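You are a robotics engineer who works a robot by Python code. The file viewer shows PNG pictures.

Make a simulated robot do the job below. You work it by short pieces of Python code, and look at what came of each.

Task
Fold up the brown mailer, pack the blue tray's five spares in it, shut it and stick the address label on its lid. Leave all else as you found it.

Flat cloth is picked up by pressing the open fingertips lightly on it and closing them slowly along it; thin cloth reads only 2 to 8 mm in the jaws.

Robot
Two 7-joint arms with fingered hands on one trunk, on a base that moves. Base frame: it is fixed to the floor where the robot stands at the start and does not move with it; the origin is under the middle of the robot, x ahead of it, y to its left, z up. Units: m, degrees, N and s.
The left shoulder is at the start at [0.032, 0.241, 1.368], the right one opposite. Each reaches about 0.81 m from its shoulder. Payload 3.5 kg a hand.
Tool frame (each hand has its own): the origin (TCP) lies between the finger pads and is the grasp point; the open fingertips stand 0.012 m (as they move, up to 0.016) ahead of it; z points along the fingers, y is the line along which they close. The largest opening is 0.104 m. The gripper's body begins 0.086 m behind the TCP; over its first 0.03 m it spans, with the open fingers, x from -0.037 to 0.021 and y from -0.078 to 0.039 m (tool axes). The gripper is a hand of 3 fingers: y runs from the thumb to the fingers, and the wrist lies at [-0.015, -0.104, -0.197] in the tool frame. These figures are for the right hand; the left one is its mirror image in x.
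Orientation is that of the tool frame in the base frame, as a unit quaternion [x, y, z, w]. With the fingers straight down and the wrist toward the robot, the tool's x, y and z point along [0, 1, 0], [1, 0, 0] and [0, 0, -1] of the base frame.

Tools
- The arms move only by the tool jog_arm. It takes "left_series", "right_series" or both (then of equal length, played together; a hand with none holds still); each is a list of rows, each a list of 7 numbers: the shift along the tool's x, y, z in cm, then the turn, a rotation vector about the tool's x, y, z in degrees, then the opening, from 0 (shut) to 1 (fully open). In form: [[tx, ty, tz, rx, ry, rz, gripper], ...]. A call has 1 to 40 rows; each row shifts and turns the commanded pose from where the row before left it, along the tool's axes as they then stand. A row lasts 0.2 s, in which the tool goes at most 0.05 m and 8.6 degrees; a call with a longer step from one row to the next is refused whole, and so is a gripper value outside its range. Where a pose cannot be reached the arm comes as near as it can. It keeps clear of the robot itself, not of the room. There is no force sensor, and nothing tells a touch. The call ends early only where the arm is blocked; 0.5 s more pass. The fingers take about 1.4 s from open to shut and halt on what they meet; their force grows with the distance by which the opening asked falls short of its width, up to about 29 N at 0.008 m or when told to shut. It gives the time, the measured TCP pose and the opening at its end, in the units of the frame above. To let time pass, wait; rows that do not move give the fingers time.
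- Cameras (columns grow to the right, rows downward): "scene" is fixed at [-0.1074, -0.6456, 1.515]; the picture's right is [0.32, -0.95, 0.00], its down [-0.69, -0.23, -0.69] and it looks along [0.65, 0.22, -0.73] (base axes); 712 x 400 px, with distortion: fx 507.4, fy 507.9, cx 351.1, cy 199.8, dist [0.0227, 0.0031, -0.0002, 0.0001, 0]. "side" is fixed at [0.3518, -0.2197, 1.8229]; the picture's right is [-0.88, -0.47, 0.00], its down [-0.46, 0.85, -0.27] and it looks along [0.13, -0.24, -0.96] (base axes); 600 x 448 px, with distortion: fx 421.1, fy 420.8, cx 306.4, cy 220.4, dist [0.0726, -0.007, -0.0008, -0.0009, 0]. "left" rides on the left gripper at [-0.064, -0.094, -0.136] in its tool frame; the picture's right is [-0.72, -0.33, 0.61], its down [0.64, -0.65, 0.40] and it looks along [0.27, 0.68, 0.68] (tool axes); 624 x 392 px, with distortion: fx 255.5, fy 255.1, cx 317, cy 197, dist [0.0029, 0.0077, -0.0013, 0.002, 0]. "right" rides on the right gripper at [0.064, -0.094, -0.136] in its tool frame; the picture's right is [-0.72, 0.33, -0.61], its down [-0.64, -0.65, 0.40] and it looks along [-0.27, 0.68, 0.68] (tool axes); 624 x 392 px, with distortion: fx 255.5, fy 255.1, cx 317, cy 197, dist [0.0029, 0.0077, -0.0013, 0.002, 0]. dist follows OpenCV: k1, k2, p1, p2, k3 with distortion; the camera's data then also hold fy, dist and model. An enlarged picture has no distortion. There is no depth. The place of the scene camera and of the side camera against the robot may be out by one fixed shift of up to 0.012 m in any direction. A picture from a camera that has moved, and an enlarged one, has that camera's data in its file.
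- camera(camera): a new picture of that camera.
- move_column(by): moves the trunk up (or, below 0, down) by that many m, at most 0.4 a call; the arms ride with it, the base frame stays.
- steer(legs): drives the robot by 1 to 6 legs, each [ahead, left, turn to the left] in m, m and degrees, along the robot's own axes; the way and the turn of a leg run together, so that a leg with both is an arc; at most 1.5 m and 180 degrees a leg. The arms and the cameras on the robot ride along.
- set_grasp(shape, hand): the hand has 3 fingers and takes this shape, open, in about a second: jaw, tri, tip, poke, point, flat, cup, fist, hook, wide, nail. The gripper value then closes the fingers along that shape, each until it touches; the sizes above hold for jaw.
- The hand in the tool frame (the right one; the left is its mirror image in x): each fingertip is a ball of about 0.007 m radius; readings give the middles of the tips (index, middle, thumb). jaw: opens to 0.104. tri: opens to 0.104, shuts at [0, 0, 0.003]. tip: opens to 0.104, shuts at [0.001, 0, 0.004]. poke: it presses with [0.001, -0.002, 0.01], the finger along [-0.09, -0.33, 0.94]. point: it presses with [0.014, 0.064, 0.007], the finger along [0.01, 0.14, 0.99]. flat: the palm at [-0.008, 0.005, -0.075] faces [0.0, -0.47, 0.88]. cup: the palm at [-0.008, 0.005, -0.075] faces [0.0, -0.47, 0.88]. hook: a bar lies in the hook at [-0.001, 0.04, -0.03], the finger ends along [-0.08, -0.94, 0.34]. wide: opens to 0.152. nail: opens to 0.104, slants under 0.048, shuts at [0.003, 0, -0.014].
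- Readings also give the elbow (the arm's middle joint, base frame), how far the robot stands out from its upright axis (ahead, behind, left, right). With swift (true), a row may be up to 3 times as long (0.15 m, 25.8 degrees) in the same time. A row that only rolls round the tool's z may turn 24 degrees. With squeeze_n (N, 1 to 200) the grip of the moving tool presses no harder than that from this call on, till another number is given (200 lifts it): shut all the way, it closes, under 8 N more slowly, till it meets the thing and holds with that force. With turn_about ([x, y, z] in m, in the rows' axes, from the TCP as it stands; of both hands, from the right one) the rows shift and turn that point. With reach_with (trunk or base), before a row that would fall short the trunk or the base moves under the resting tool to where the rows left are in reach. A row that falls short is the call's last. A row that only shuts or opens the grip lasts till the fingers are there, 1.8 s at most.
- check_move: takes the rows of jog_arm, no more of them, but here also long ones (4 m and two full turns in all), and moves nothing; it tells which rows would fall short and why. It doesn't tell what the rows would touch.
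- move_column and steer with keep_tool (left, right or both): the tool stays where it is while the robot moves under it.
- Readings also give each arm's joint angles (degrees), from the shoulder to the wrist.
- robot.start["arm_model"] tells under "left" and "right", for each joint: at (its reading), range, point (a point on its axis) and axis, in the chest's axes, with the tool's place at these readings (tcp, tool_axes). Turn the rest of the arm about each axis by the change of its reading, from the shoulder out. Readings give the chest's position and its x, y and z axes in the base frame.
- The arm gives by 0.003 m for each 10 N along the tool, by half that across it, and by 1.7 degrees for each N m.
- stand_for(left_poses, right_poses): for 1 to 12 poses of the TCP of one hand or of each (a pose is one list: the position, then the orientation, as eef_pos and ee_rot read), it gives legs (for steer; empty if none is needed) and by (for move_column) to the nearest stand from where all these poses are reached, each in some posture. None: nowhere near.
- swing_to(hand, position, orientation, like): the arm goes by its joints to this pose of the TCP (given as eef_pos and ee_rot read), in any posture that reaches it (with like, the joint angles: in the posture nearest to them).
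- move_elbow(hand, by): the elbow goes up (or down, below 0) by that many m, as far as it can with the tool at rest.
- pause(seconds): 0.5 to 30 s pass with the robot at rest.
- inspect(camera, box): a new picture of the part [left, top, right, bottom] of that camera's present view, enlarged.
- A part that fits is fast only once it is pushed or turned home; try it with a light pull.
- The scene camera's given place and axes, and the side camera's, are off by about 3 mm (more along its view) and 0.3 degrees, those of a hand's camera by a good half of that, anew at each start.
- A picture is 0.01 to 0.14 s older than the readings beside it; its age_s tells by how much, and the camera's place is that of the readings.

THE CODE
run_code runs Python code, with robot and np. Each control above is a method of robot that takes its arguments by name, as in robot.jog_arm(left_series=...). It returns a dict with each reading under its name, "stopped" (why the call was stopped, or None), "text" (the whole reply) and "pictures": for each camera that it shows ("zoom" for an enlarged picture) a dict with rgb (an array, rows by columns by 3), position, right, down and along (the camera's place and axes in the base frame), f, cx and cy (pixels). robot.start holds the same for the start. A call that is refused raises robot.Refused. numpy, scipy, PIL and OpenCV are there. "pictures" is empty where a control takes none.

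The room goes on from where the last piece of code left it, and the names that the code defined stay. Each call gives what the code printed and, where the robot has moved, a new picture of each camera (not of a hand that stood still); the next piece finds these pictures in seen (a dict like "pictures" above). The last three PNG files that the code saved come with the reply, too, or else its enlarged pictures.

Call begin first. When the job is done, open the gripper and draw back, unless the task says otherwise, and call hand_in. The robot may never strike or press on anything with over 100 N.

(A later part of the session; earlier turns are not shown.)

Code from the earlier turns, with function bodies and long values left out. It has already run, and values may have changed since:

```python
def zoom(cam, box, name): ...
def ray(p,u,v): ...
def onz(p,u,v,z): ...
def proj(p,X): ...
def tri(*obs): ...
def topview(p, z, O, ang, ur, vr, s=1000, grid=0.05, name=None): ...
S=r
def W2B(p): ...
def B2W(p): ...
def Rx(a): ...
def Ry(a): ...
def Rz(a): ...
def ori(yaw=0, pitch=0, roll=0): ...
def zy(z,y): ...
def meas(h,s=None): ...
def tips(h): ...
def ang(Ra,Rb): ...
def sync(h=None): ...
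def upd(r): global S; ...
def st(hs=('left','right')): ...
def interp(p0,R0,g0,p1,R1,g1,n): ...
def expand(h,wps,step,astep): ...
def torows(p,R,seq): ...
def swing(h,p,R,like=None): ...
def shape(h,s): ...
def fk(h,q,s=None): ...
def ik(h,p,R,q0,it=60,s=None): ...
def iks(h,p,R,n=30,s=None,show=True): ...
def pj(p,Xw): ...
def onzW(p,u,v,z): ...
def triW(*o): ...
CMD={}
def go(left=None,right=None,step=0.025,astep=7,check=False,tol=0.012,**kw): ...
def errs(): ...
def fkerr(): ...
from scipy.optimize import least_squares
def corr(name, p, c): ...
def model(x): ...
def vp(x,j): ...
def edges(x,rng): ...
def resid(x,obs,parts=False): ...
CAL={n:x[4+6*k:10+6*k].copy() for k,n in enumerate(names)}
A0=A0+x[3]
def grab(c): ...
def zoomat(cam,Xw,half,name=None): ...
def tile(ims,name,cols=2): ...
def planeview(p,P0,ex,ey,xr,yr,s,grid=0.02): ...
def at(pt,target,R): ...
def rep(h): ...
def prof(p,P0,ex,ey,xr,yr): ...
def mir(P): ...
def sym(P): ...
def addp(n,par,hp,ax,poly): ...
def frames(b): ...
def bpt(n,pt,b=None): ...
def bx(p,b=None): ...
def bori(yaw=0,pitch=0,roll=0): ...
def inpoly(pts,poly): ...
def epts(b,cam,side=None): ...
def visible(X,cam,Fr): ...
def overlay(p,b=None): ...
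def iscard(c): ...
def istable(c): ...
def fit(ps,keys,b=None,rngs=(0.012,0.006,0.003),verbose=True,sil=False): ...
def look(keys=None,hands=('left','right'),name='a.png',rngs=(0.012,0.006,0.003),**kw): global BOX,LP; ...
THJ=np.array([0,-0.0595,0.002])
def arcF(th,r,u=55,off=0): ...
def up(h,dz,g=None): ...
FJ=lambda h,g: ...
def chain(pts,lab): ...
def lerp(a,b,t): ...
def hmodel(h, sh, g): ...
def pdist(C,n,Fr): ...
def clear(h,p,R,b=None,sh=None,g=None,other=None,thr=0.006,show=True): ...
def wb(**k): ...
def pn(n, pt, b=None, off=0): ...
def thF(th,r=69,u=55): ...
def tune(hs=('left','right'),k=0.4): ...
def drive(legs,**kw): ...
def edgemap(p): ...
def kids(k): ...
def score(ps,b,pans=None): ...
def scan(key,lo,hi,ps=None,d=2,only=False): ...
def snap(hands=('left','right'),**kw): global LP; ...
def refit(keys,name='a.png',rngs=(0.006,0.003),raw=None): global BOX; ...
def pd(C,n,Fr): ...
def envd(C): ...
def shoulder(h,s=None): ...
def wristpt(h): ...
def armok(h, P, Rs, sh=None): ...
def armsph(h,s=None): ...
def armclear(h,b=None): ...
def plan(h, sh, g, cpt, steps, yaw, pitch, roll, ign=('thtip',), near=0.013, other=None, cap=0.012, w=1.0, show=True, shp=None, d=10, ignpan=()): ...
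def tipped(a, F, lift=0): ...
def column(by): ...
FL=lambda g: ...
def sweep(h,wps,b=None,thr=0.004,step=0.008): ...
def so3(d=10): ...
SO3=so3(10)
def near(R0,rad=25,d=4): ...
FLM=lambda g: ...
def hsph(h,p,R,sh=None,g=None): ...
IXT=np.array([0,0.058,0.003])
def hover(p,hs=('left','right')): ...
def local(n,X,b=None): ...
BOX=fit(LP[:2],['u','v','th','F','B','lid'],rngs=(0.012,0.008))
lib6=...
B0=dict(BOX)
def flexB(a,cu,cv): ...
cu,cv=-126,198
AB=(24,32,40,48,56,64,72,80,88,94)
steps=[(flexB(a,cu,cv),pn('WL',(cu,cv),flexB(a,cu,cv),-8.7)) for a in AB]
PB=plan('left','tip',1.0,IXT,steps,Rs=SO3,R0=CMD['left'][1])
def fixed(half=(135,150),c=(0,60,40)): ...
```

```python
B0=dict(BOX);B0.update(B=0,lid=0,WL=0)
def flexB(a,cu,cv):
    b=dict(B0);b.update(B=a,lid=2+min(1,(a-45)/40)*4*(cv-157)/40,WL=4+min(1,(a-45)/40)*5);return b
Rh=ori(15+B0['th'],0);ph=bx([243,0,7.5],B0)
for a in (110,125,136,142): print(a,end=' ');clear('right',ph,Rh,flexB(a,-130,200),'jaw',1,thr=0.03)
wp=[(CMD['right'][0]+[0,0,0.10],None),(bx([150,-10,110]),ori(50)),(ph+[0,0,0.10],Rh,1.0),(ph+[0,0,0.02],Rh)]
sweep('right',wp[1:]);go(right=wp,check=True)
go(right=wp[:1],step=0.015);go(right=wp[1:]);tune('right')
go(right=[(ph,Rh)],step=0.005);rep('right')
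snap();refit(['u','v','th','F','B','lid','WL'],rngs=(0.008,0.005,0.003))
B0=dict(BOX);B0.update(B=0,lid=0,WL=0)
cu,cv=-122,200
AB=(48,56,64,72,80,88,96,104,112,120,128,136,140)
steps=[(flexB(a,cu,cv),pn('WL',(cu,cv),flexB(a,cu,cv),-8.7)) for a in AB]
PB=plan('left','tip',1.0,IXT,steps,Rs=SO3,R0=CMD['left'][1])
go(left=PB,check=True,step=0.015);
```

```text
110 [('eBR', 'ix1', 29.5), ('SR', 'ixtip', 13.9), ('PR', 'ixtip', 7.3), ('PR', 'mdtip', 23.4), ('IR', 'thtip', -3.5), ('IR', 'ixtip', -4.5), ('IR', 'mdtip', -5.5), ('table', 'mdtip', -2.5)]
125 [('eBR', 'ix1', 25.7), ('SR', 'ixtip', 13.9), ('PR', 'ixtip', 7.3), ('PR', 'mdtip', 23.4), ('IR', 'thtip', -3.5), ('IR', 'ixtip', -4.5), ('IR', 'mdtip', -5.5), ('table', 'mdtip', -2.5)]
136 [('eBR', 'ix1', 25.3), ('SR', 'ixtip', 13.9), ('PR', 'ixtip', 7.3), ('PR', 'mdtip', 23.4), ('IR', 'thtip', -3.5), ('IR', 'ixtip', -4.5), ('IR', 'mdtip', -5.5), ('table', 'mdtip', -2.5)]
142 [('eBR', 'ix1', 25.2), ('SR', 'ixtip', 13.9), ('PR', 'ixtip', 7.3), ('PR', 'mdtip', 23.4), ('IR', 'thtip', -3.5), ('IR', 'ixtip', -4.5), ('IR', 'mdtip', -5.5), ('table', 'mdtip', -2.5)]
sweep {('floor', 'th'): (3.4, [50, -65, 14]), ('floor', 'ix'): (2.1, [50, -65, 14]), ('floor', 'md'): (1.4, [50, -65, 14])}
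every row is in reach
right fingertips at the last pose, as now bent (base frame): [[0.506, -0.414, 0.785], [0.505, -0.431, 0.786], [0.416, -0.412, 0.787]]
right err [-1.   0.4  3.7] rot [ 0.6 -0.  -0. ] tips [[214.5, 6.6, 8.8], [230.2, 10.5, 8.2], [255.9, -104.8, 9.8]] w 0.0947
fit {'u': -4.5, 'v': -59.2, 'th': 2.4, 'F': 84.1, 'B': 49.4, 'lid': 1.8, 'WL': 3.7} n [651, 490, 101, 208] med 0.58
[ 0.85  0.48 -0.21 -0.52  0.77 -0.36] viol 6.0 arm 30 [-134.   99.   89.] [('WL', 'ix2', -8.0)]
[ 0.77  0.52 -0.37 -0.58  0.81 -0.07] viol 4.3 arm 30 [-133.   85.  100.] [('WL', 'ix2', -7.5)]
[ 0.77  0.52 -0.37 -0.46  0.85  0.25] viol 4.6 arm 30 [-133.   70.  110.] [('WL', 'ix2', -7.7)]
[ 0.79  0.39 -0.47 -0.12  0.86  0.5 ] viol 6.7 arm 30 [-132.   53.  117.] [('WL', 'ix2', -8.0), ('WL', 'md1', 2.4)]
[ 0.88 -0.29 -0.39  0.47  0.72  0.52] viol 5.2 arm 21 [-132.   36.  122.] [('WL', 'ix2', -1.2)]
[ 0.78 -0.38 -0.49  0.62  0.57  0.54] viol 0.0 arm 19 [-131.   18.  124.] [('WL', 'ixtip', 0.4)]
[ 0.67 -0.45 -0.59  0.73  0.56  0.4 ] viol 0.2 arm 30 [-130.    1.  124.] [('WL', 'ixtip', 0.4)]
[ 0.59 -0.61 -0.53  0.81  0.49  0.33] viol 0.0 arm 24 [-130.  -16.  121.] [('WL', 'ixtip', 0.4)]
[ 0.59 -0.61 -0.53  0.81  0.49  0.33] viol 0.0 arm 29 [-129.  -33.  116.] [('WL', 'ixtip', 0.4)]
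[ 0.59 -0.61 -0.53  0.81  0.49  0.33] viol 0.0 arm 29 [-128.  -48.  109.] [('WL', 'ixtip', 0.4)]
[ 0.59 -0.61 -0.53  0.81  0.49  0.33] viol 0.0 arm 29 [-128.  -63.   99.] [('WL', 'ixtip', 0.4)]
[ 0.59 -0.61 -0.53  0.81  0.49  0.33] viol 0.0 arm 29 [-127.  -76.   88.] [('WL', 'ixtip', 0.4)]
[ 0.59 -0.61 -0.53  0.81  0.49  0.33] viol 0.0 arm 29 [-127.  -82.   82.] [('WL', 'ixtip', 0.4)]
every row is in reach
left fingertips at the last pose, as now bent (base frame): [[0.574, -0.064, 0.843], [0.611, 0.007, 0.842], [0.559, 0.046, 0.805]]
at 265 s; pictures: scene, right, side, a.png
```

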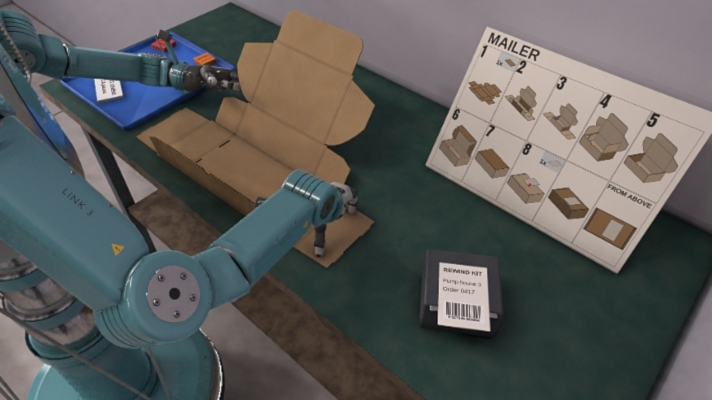

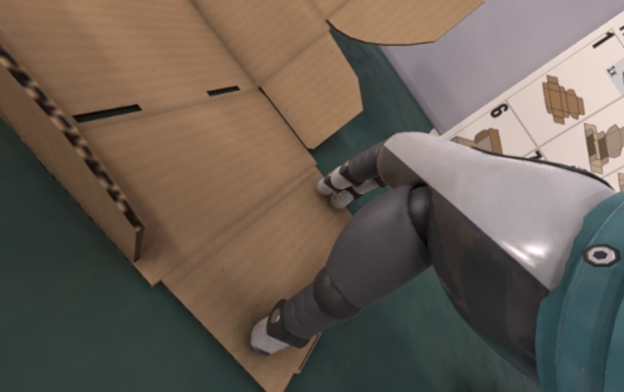

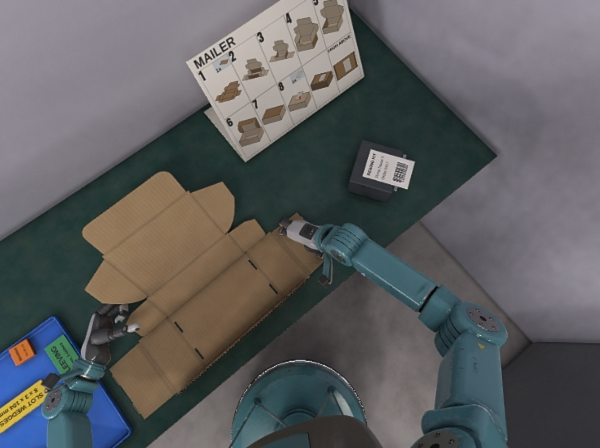

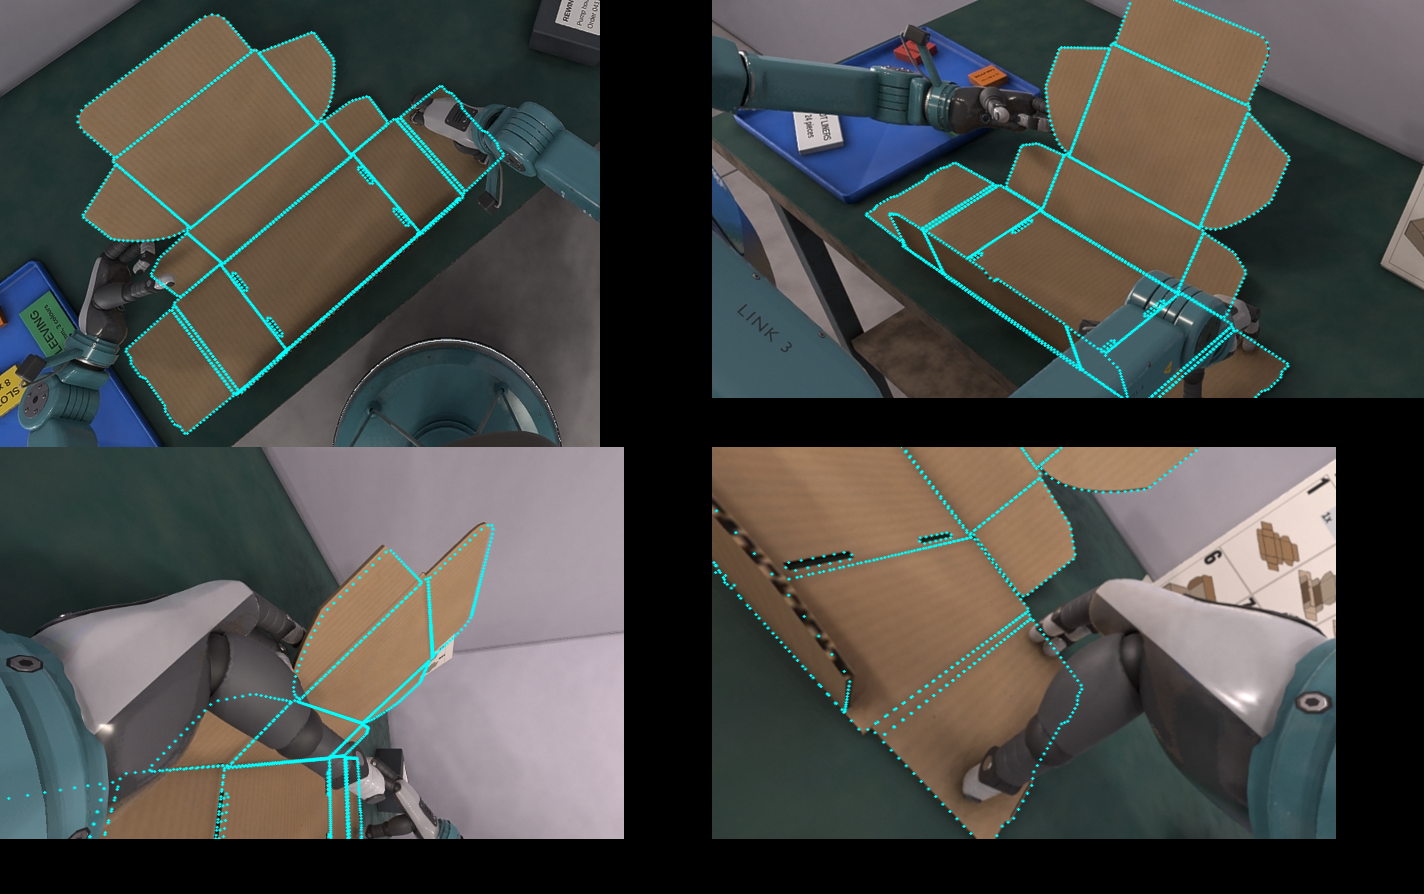

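```python
lib6=lib6.replace("dc=np.linalg.norm(c,axis=1);keep=dc>near","dc=np.linalg.norm(c,axis=1);keep=dc>0.004").replace("allow=np.minimum(cap,np.maximum(0.001,(dc-0.012)*0.22))","allow=np.minimum(cap,np.maximum(-0.001,(dc-0.016)*0.22))").replace("np.linalg.norm(c[i,1:])<near","np.linalg.norm(c[i,1:])<0.008")
exec(lib6)
Ro=[zy(a,b) for a,b in (((0.97,-0.22,0.15),(0.25,0.92,-0.29)),((0.94,-0.35,0.05),(0.35,0.93,-0.14)),((0.88,-0.47,-0.06),(0.47,0.88,-0.01)),((0.81,-0.49,-0.32),(0.56,0.81,0.18)),((0.71,-0.56,-0.42),(0.68,0.7,0.2)),((0.69,-0.53,-0.5),(0.71,0.62,0.3)))]
PB2=[(steps[i][1]-Ro[i]@IXT,Ro[i]) for i in range(6)]+PB[6:]
for (b,_),(p_,R_) in zip(steps,PB2): clear('left',p_,R_,b,thr=0.004)
go(left=PB2[:8],step=0.006,astep=3.5);rep('left');rep('right')
snap();BOX.update(B=100,lid=5,WL=8)
scan('B',84,112);scan('lid',-6,24)
refit(['u','v','th','z','rx','F','B','lid'],rngs=(0.012,0.008,0.005,0.003));print(local('WL',tips('left')[0]))
```

```text
[('WL', 'ix2', -2.1), ('WL', 'md1', -2.9)]
[('WL', 'ix2', -1.1), ('WL', 'md1', -1.7)]
[('WL', 'ix2', 0.2), ('WL', 'md1', 0.2)]
[('WL', 'ix2', 0.2), ('WL', 'md1', 2.3)]
[('WL', 'ixtip', 0.5)]
[('WL', 'ixtip', 0.5)]
[('WL', 'ixtip', 0.4)]
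[('WL', 'ixtip', 0.4)]
[('WL', 'ixtip', 0.4)]
[('WL', 'ixtip', 0.4)]
[('WL', 'ixtip', 0.4)]
[('WL', 'ixtip', 0.4)]
[('WL', 'ixtip', 0.4)]
left err [-1.8 -0.3  1.4] rot [-0.1 -0.1  0.4] tips [[-138.5, -22.7, 118.7], [-211.6, -10.7, 120.9], [-226.8, -73.5, 84.3]] w 0.0951
right err [-0.7  1.1  4.3] rot [1.1 0.1 0.1] tips [[214.6, 7.2, 9.9], [230.2, 12.0, 8.5], [256.3, -104.1, 9.9]] w 0.0957
scan B 88.0 peak 11.3 med 9.1
scan lid -6.0 peak 6.5 med 5.9
fit {'u': 1.8, 'v': -67.1, 'th': 4.0, 'z': 0.8, 'rx': -2.6, 'F': 98.3, 'B': 83.8, 'lid': 1.5} n [65, 100, 103, 47] med 1.31
[-142.211   193.4545   35.3938]
at 274 s; pictures: scene, left, side, a.png
```

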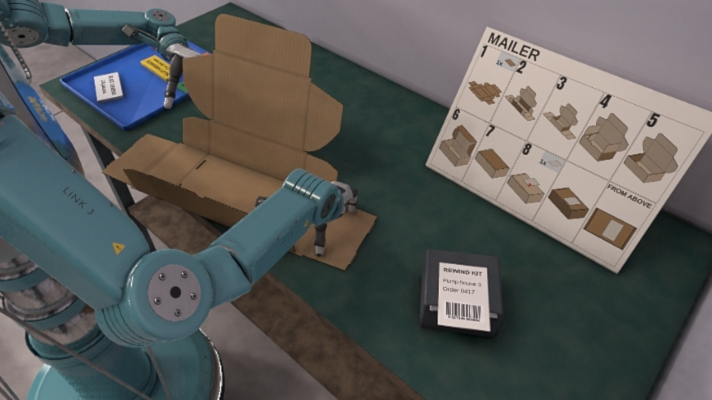

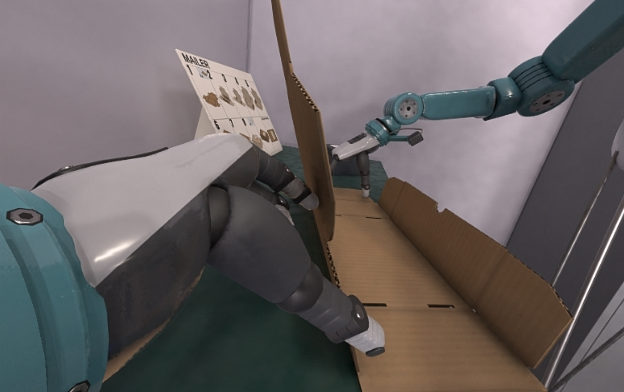

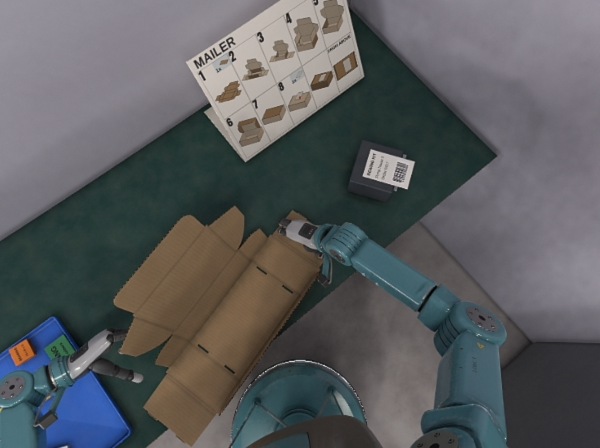

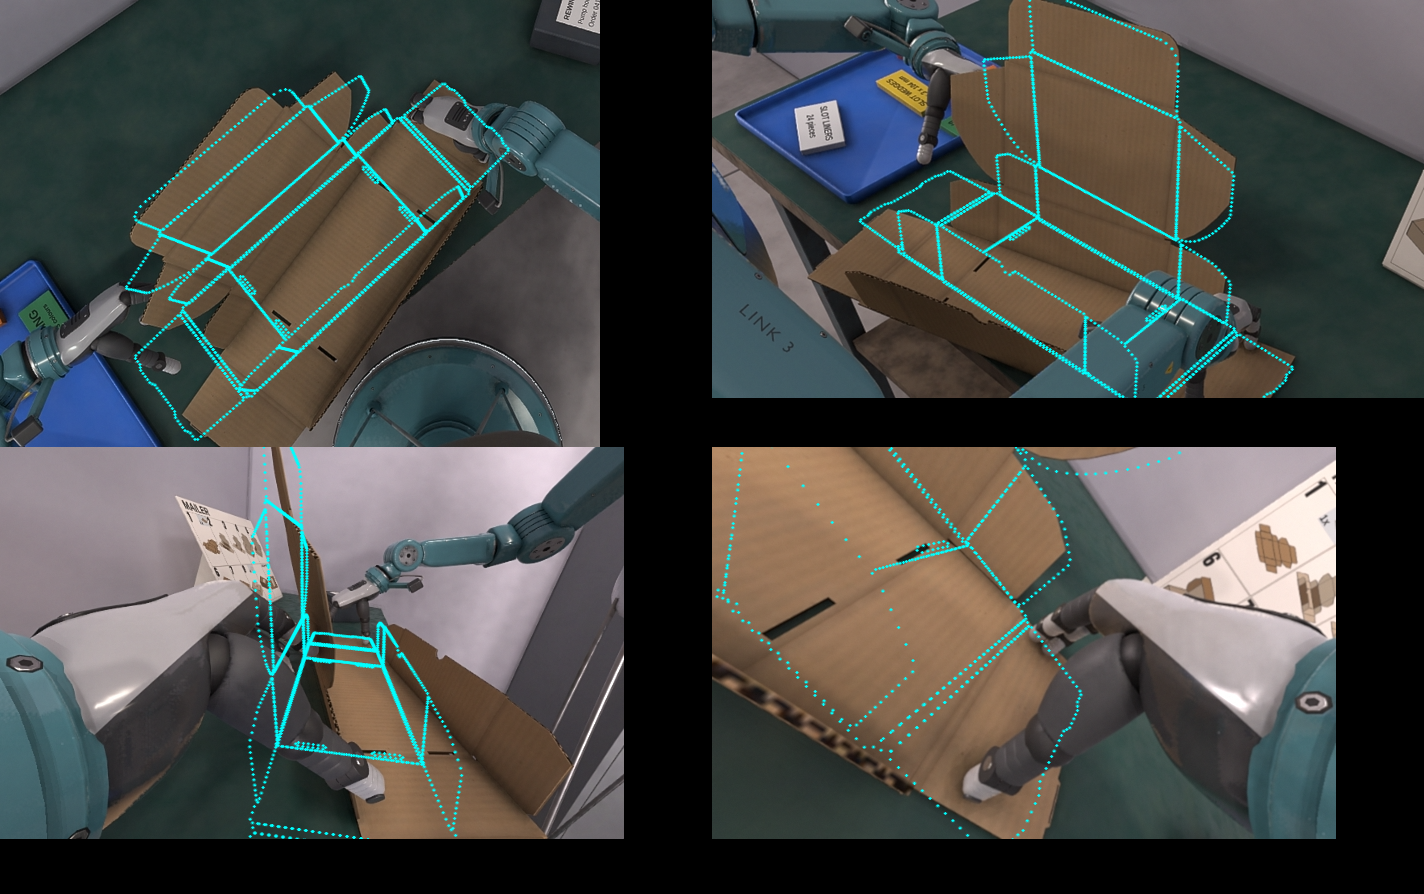

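```python
go(left=[(CMD['left'][0]+[-0.03,0.03,0.0],None),(CMD['left'][0]+[-0.09,0.03,0.03],None)],step=0.01)
def pfit(obs,keys):
    global BOX
    x0=np.array([BOX.get(k,0) for k in keys],float)
    def res(x):
        b=wb(**dict(zip(keys,x)));return np.r_[np.concatenate([pj(p,pn(n,pt,b))[0]-px for p,n,pt,px in obs]),(x-x0)*0.002]
    r=least_squares(res,x0);BOX.update(zip(keys,[float(v) for v in r.x]));print('pfit',dict(zip(keys,np.round(r.x,1))),np.round(r.fun[:2*len(obs)],1))
sd=corr('side',seen['side'],CAL['side'])
BOX.update(z=0,rx=0,ry=0,F=84,B=52,lid=2,WL=3)
pfit([(sd,'floor',(-114,40),(203,348)),(sd,'floor',(-114,-40),(229,369)),(sd,'floor',(114,40),(262,270)),(sd,'floor',(114,-40),(289,288))],['u','v','th'])
snap();scan('B',40,72);refit(['u','v','th','F','B','lid','WL'],rngs=(0.012,0.008,0.005,0.003));rep('right')
```

```text
pfit {'u': np.float64(19.0), 'v': np.float64(-109.0), 'th': np.float64(15.1)} [ 0.3 -0.3  0.6 -0.4  0.3  0.  -1.2  0.8]
scan B 50.0 peak 33.9 med 16.6
fit {'u': 17.6, 'v': -109.7, 'th': 15.6, 'F': 82.2, 'B': 49.1, 'lid': 1.3, 'WL': 4.8} n [629, 483, 522, 202] med 0.49
right err [-1.6  2.2  3.8] rot [0.9 0.2 0.2] tips [[213.6, 8.3, 9.2], [230.4, 13.3, 9.4], [255.5, -103.0, 9.6]] w 0.0956
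at 279 s; pictures: scene, left, side, a.png
```

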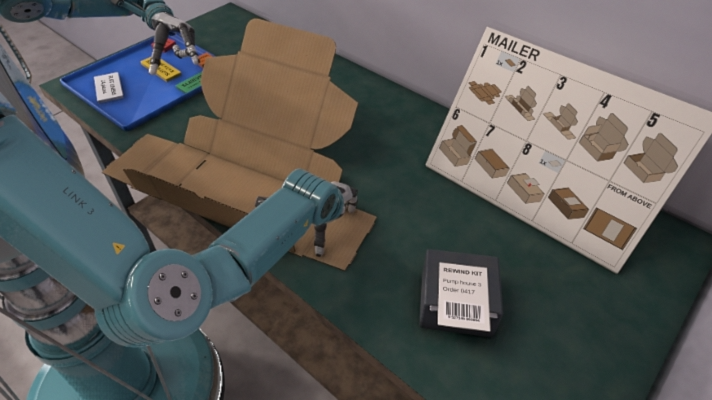

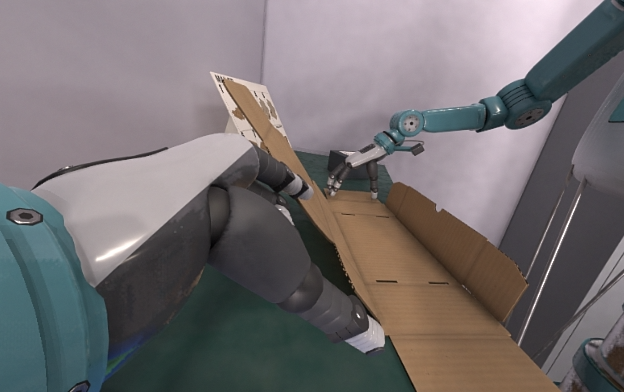

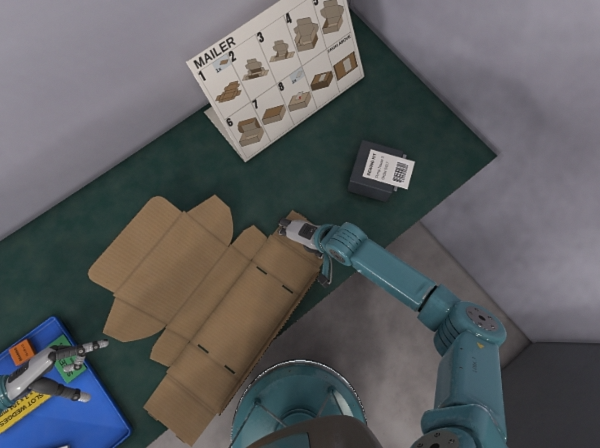

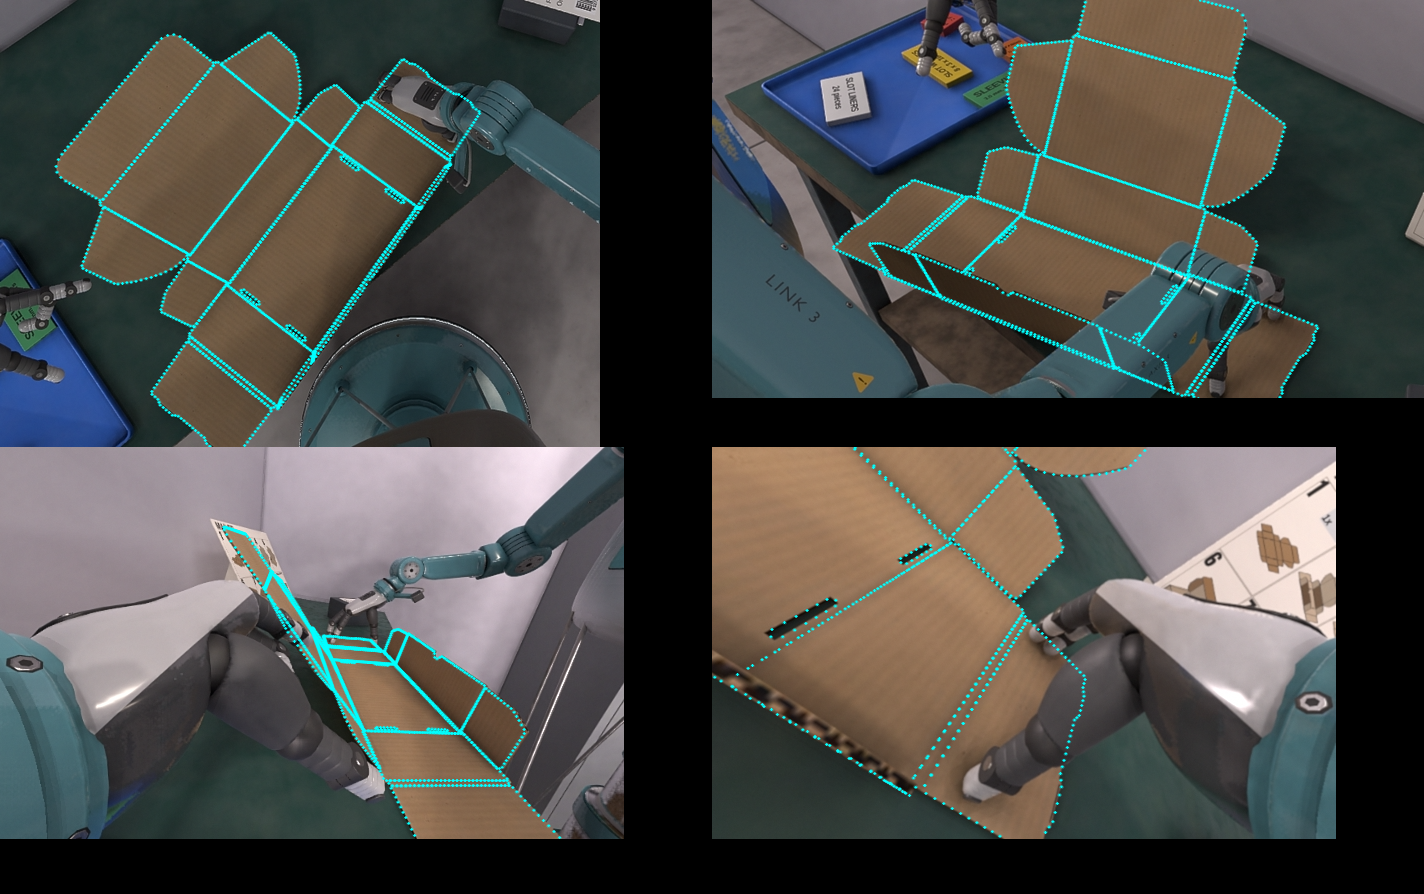

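```python
sd0=corr('side',robot.start['pictures']['side'],CAL['side'])
for px in ((455,415),(530,343),(420,222)): print(px,onzW(sd0,*px,-0.762))
def torso(c):
    return np.array([[c[0],c[1]+dv,z] for z,dv in ((-0.1,0),(0,0),(0.1,0),(0.2,0.01),(0.3,0.02),(0.4,0.03),(0.5,0.04))]),np.array([0.12,0.12,0.12,0.13,0.15,0.16,0.16])
Bs=dict(BOX);Bs.update(u=0,v=-50,th=0,B=0,lid=0,WL=3)
def flexT(a):
    b=dict(Bs);k=min(1,max(0,(a-49)/40));b.update(B=a,lid=1.5+k*8,tuck=k*2);return b
FM=lambda h,g:np.array([0.0025 if h=='left' else -0.0025,0.007+0.052*g,0.0035])
hold=hsph('right',bx([243,0,7.5],Bs),ori(15),'jaw',1)
for rc in ((0.0,-0.465),(0.1,-0.465)):
    print(rc);tc,tr=torso(rc)
    oth=(np.r_[hold[0][::3],tc],np.r_[hold[1][::3],tr])
    steps=[(flexT(a),pn('tuck',(60,355),flexT(a),-8.7)) for a in (49,60,70,80,90,100,110,120,128,136,140)]
    plan('left','jaw',0.8,FM('left',0.8),steps,(-100,40),(-50,80),(-60,60),other=oth,shp=np.array([rc[0]-0.24,rc[1]+0.045,0.515]))
```

```text
(455, 415) [ 0.3741 -0.822  -0.762 ]
(530, 343) [ 0.7994 -0.8179 -0.762 ]
(420, 222) [ 0.8075 -0.1694 -0.762 ]
(0.0, -0.465)
[-20   0  30] viol 7.6 arm 3 [ 60. 212. 209.] [('tuck', 'ix2', -7.5), ('tuck', 'md1', -2.6)]
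[-40  10  30] viol 6.6 arm 28 [ 60. 162. 244.] [('tuck', 'ix2', -7.5)]
[-30 -10  50] viol 3.8 arm 27 [ 60. 110. 266.] [('tuck', 'ixtip', -4.4)]
[-10 -30  50] viol 0.2 arm 30 [ 60.  56. 278.] [('tuck', 'ixtip', -1.2), ('tuck', 'mdtip', 0.7)]
[-10 -30  50] viol 0.0 arm 30 [ 60.   1. 278.] [('tuck', 'ixtip', 0.4), ('tuck', 'mdtip', -0.7)]
[-10 -30  50] viol 0.0 arm 30 [ 60. -47. 269.] [('tuck', 'ixtip', 1.6), ('tuck', 'mdtip', -1.8)]
[-10 -30  50] viol 0.0 arm 30 [ 60. -93. 252.] [('tuck', 'ixtip', 2.8), ('tuck', 'mdtip', -2.8)]
[-10 -30  50] viol 0.0 arm 30 [  60. -135.  228.] [('tuck', 'mdtip', -3.8)]
[-10 -30  50] viol 0.0 arm 30 [  60. -165.  203.] [('tuck', 'mdtip', -4.5)]
[-10 -30  50] viol 0.0 arm 30 [  60. -191.  175.] [('tuck', 'mdtip', -5.1)]
[-10 -30  50] viol 0.0 arm 30 [  60. -203.  159.] [('tuck', 'mdtip', -5.3)]
(0.1, -0.465)
[  0 -20  30] viol 8.0 arm 8 [ 60. 212. 209.] [('tuck', 'ix2', -8.0), ('tuck', 'md0', 0.2)]
[ 20 -40  20] viol 3.0 arm 6 [ 60. 162. 244.] [('tuck', 'ix2', -1.1), ('tuck', 'mdtip', -1.5)]
[ 20 -40  20] viol 0.0 arm 26 [ 60. 110. 266.] [('tuck', 'ixtip', 1.6), ('tuck', 'mdtip', -2.3)]
[ 20 -40  20] viol 0.0 arm 25 [ 60.  56. 278.] [('tuck', 'ixtip', 2.5), ('tuck', 'mdtip', -3.0)]
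[ 20 -50  20] viol 0.0 arm 25 [ 60.   1. 278.] [('tuck', 'mdtip', -3.5)]
[ 20 -50  20] viol 0.0 arm 25 [ 60. -47. 269.] [('tuck', 'mdtip', -3.8)]
[ 20 -50  20] viol 0.0 arm 25 [ 60. -93. 252.] [('tuck', 'mdtip', -4.0)]
[ 20 -50  20] viol 0.0 arm 26 [  60. -135.  228.] [('tuck', 'mdtip', -4.0)]
[ 20 -50  20] viol 0.0 arm 26 [  60. -165.  203.] [('tuck', 'mdtip', -4.0)]
[ 20 -50  20] viol 0.0 arm 26 [  60. -191.  175.] [('tuck', 'mdtip', -3.8)]
[ 20 -50  20] viol 0.0 arm 28 [  60. -203.  159.] [('tuck', 'mdtip', -3.8)]
at 279 s; pictures: none, as the robot has not moved
```

```python
go(right=[up('right',0.12)],left=[(CMD['left'][0]+[0,-0.08,0.05],None)],step=0.02)
shape('left','jaw')
wp=[([-0.2,-0.13,0.15],ori(-10,10))];sweep('left',wp);go(left=wp,right=[([0.27,-0.08,0.16],ori(15,0))]);st()
def rpos(): return B2W(list(S['robot x, y, heading'][:2])+[0])[:2],S['robot x, y, heading'][2]-np.degrees(A0)
def driveto(u,v,hd=0,**kw):
    c,h=rpos();d=Rz(-h)@np.array([u-c[0],v-c[1],0]);legs=[]
    if abs(hd-h)>0.7:
        legs.append([0,0,float(hd-h)]);d=Rz(-hd)@np.array([u-c[0],v-c[1],0])
    if np.linalg.norm(d)>0.004: legs.append([float(d[1]),float(-d[0]),0])
    drive(legs,**kw)
driveto(0.08,-0.52,0,keep_tool='both');st()
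snap();refit(['u','v','th','F','B','lid'],rngs=(0.008,0.005,0.003))
```

```text
sweep {}
left p [-201.  -130.3  151.2] err [-1.  -0.3  1.2] rot [-0.1  0.2 -0.2] w 101.9 jaw q [-18  16 -30 142 -24 -76  32] elb [-426 -448  230]
right p [270.4 -80.5 159.2] err [ 0.4 -0.5 -0.8] rot [ 0.2 -0.2  0.3] w 95.5 jaw q [ 16  58 -24 112  54 -56   7] elb [ 388 -447  355]
base [  75. -523.] -0.3239469911623196
left p [-203.5 -128.6  150.5] err [0. 0. 0.] rot [0. 0. 0.] w 101.9 jaw q [-12  41  -4 131  22 -58  22] elb [-362 -512  287]
right p [266.1 -78.8 158. ] err [0. 0. 0.] rot [0. 0. 0.] w 95.5 jaw q [ 22  38 -34 120  26 -76  31] elb [ 491 -378  288]
fit {'u': 17.6, 'v': -110.3, 'th': 15.6, 'F': 84.1, 'B': 48.3, 'lid': 1.9} n [625, 455, 281, 332] med 0.55
at 293 s; pictures: scene, right, left, side, a.png
```

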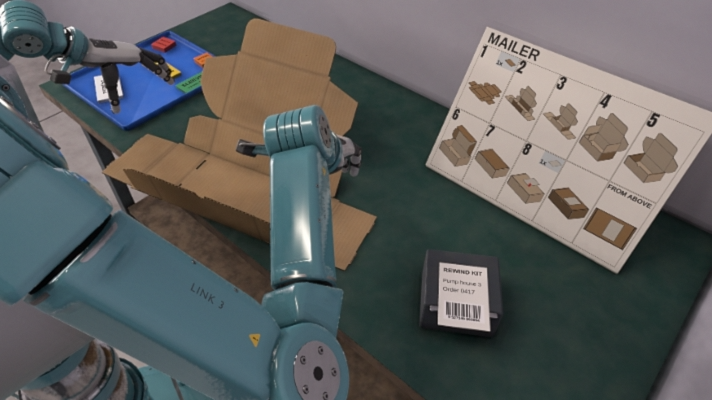

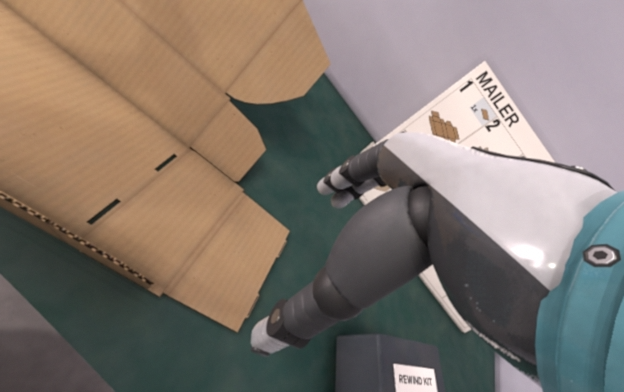

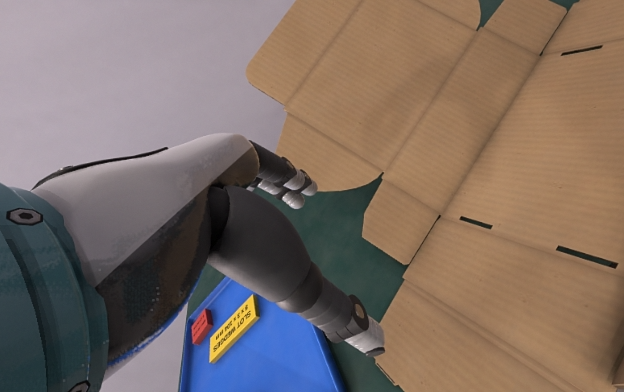

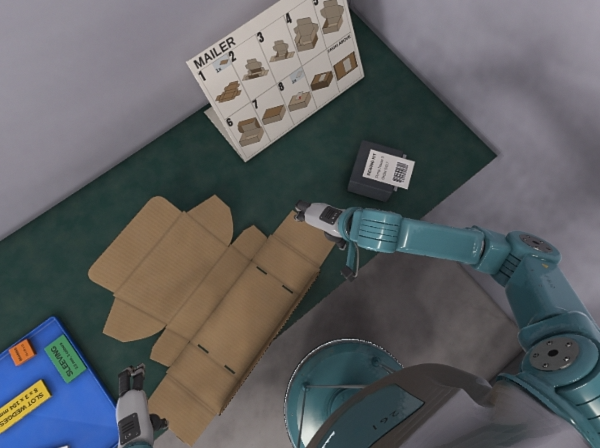

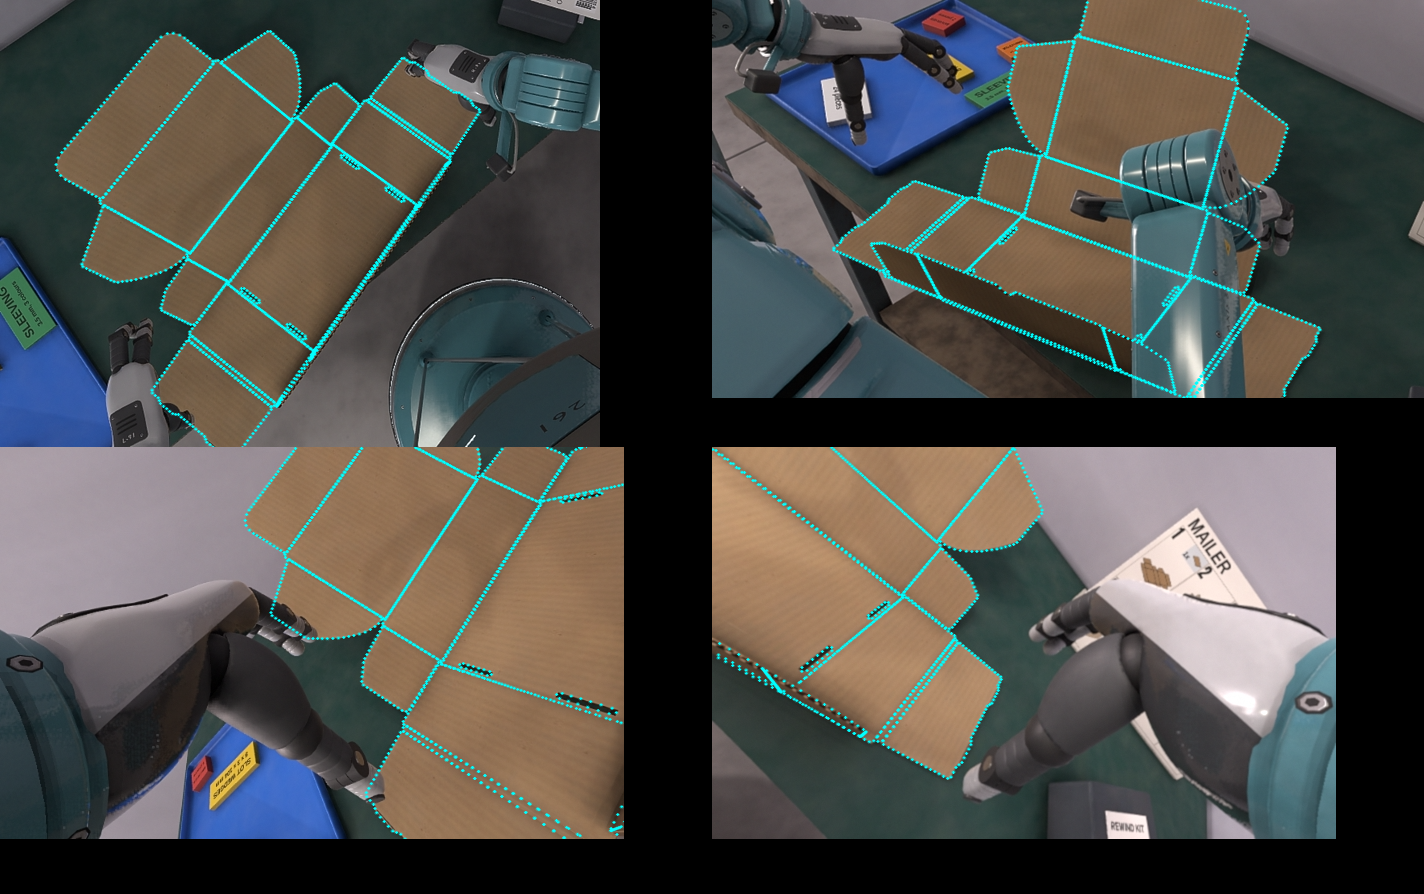

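```python
def pushF(b,off=-8.7):
    Rl=ori(b['th']-15,25);Rr=ori(b['th']+10,25)
    return (at(THJ,pn('F',(-100,-76.4-45),b,off),Rl),Rl,1.0),(at(THJ,pn('F',(100,-76.4-45),b,off),Rr),Rr,1.0)
l0,r0=pushF(BOX,-20)
wl=[(l0[0]+[0,0,0.07],l0[1],1.0),l0];wr=[(r0[0]+[0,0,0.07],r0[1],1.0),r0]
sweep('left',wl);sweep('right',wr)
bs=[wb(u=BOX['u']+(5-BOX['u'])*t,v=BOX['v']+(-62-BOX['v'])*t,th=BOX['th']*(1-t)) for t in np.linspace(0,1,6)]
go(left=wl+[pushF(b)[0] for b in bs],right=wr+[pushF(b)[1] for b in bs],check=True);
```

```text
sweep {}
sweep {}
every row is in reach
left fingertips at the last pose, as now bent (base frame): [[0.579, -0.139, 0.857], [0.589, -0.126, 0.856], [0.497, -0.068, 0.807]]
right fingertips at the last pose, as now bent (base frame): [[0.524, -0.271, 0.856], [0.521, -0.288, 0.855], [0.417, -0.252, 0.807]]
at 295 s; pictures: scene, side
```

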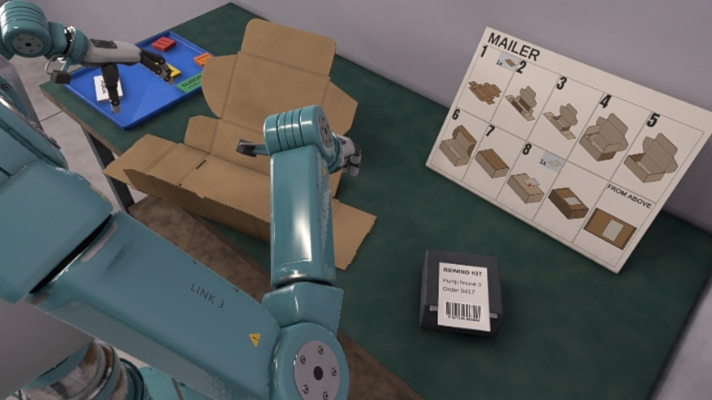

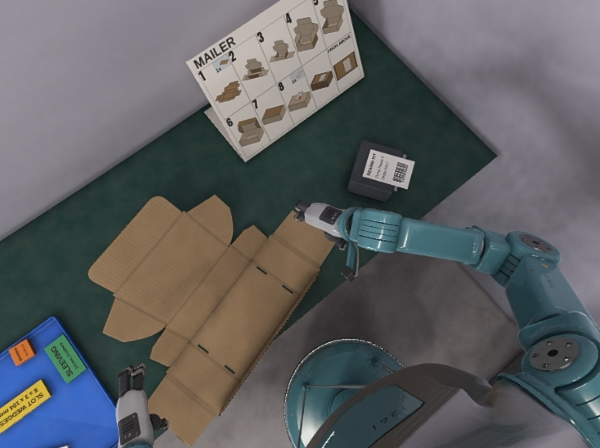

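```python
go(left=wl[:1],right=wr[:1]);tune()
go(left=wl[1:],right=wr[1:],step=0.015)
go(left=[pushF(b)[0]+(3,) for b in bs],right=[pushF(b)[1]+(3,) for b in bs])
BOX.update(bs[-1])
l0,r0=pushF(BOX,-22);go(left=[l0,(l0[0]+[0,0,0.07],None)],right=[r0,(r0[0]+[0,0,0.07],None)],step=0.015)
snap();refit(['u','v','th','F','B','lid'],rngs=(0.02,0.012,0.008,0.005,0.003))
```

```text
fit {'u': -4.6, 'v': -63.5, 'th': -0.7, 'F': 84.2, 'B': 48.1, 'lid': 0.4} n [638, 475, 349, 340] med 0.60
at 306 s; pictures: scene, right, left, side, a.png
```

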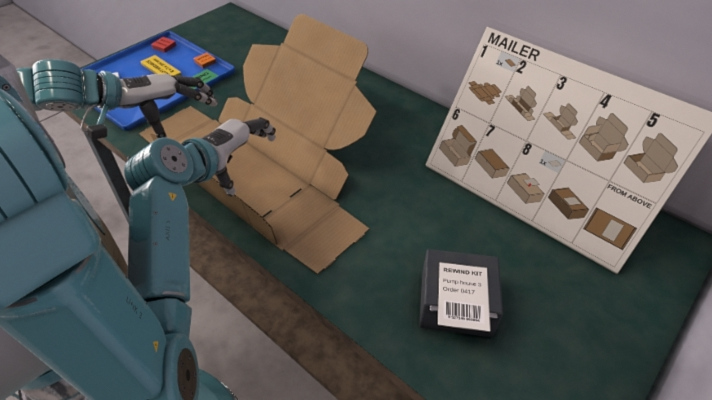

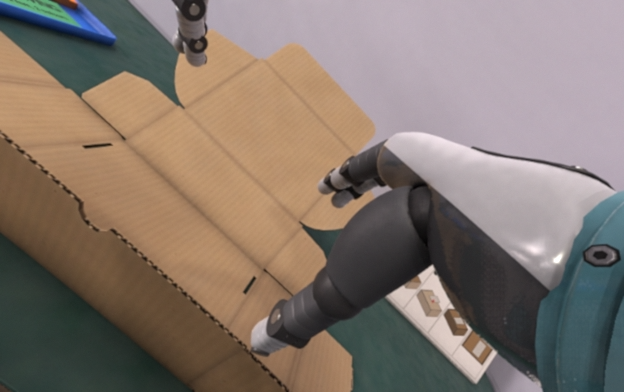

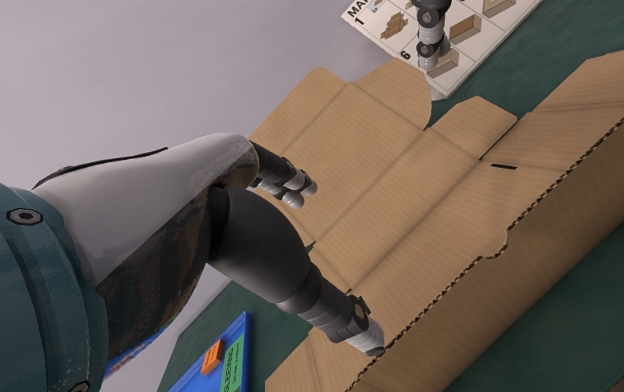

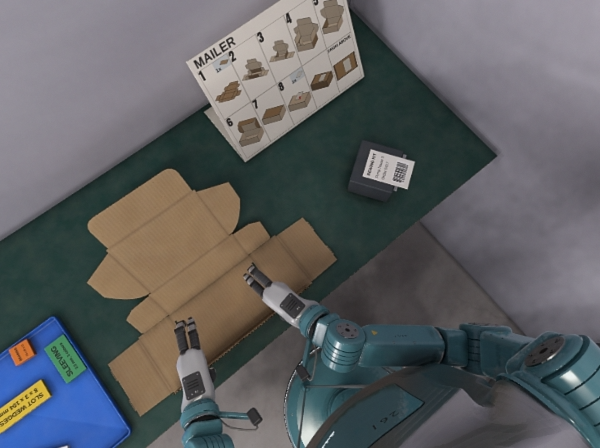

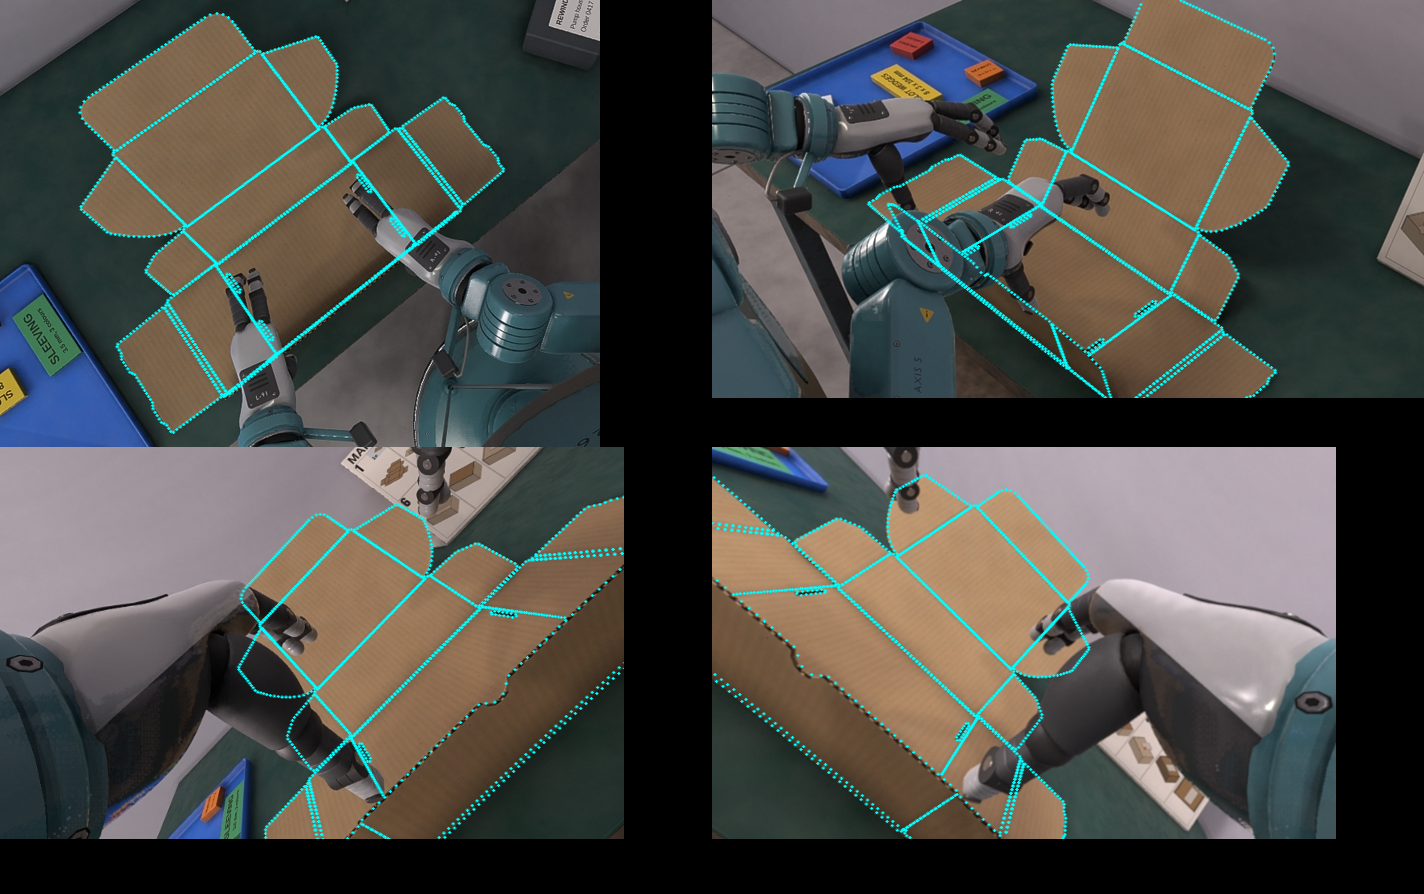

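```python
Rh=bori(8,1.5);ph=bx([240,-2,6.5])
go(right=[(ph+[0,0,0.12],Rh,0.95)],left=[([-0.1,-0.05,0.2],ori(-10,5))])
driveto(0.10,-0.468,0,keep_tool='both');st()
go(right=[(ph+[0,0,0.05],Rh)],left=[([-0.05,0.0,0.26],ori(0,-10,10))]);tune()
go(right=[(ph+[0,0,0.02],Rh)]);tune('right');go(right=[(ph,Rh)],step=0.005);rep('right')
snap();refit(['u','v','th','F','B','lid'],rngs=(0.008,0.005,0.003))
Bs=dict(BOX)
def flexT(a):
    b=dict(Bs);k=min(1,max(0,(a-49)/40));b.update(B=a,lid=0.5+k*8,tuck=k*2);return b
def pullpose(a):
    b=flexT(a);k=min(1,max(0,(a-48)/30));R_=ori(10+5*k,-22-18*k,20)
    tip=pn('tuck',(55,381-30),b,-8.7-(1-k)*16)
    return at(FM('left',0.8),tip,R_),R_,0.8
AB=(48,56,64,72,80,90,100,110,120,128,136,140)
for a in AB: print(a,armok('left',pullpose(a)[0][None],pullpose(a)[1][None])[0],end=' ');clear('left',*pullpose(a)[:2],flexT(a),'jaw',0.8,thr=0.008)
p0,R0,_=pullpose(48)
wp=[(p0+[0,-0.02,0.09],R0,0.8),(p0+[0,0.015,0.06],R0),(p0+[0,0.015,0],R0)]
sweep('left',wp);go(left=wp+[pullpose(a) for a in AB],check=True,step=0.04);
```

```text
base [  95. -465.] -0.22394699116232175
left p [-97.8 -45.9 200.1] err [0. 0. 0.] rot [0. 0. 0.] w 101.5 jaw q [ 16  41 -28 134  20 -82  38] elb [-327 -342  287]
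right p [236.4 -65.1 124.5] err [0. 0. 0.] rot [0. 0. 0.] w 99.1 jaw q [ 10  24 -35 124   2 -81  36] elb [ 447 -369  236]
right err [0.8 2.2 5.1] rot [0.2 0.  0.1] tips [[223.3, -11.8, 9.3], [239.6, -9.2, 9.6], [242.9, -123.4, 7.2]] w 0.0993
fit {'u': -4.6, 'v': -63.3, 'th': -0.7, 'F': 81.4, 'B': 47.9, 'lid': 0.9} n [596, 487, 346, 183] med 0.55
48 [5.5369] [('tuck', 'ix1', -4.2), ('tuck', 'md0', 2.9)]
56 [23.5897] [('tuck', 'ix1', 1.1)]
64 [27.6] [('tuck', 'ix1', 4.8), ('tuck', 'mdtip', 6.6)]
72 [26.4] [('tuck', 'ixtip', 4.2), ('tuck', 'mdtip', 1.5)]
80 [25.2] [('tuck', 'ixtip', 1.9), ('tuck', 'mdtip', -2.4)]
90 [25.2] [('tuck', 'ixtip', 2.7), ('tuck', 'mdtip', -2.9)]
100 [25.2] [('tuck', 'ixtip', 3.2), ('tuck', 'mdtip', -3.3)]
110 [25.2] [('tuck', 'ixtip', 3.7), ('tuck', 'mdtip', -3.5)]
120 [25.917] [('tuck', 'ixtip', 4.0), ('tuck', 'mdtip', -3.7)]
128 [15.2022] [('tuck', 'ixtip', 4.2), ('tuck', 'mdtip', -3.7)]
136 [7.8246] [('tuck', 'ixtip', 4.3), ('tuck', 'mdtip', -3.6)]
140 [6.4654] [('tuck', 'ixtip', 4.4), ('tuck', 'mdtip', -3.6)]
sweep {}
every row is in reach
left fingertips at the last pose, as now bent (base frame): [[0.392, -0.188, 0.919], [0.394, -0.172, 0.913], [0.308, -0.144, 0.989]]
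at 315 s; pictures: scene, right, left, side, a.png
```

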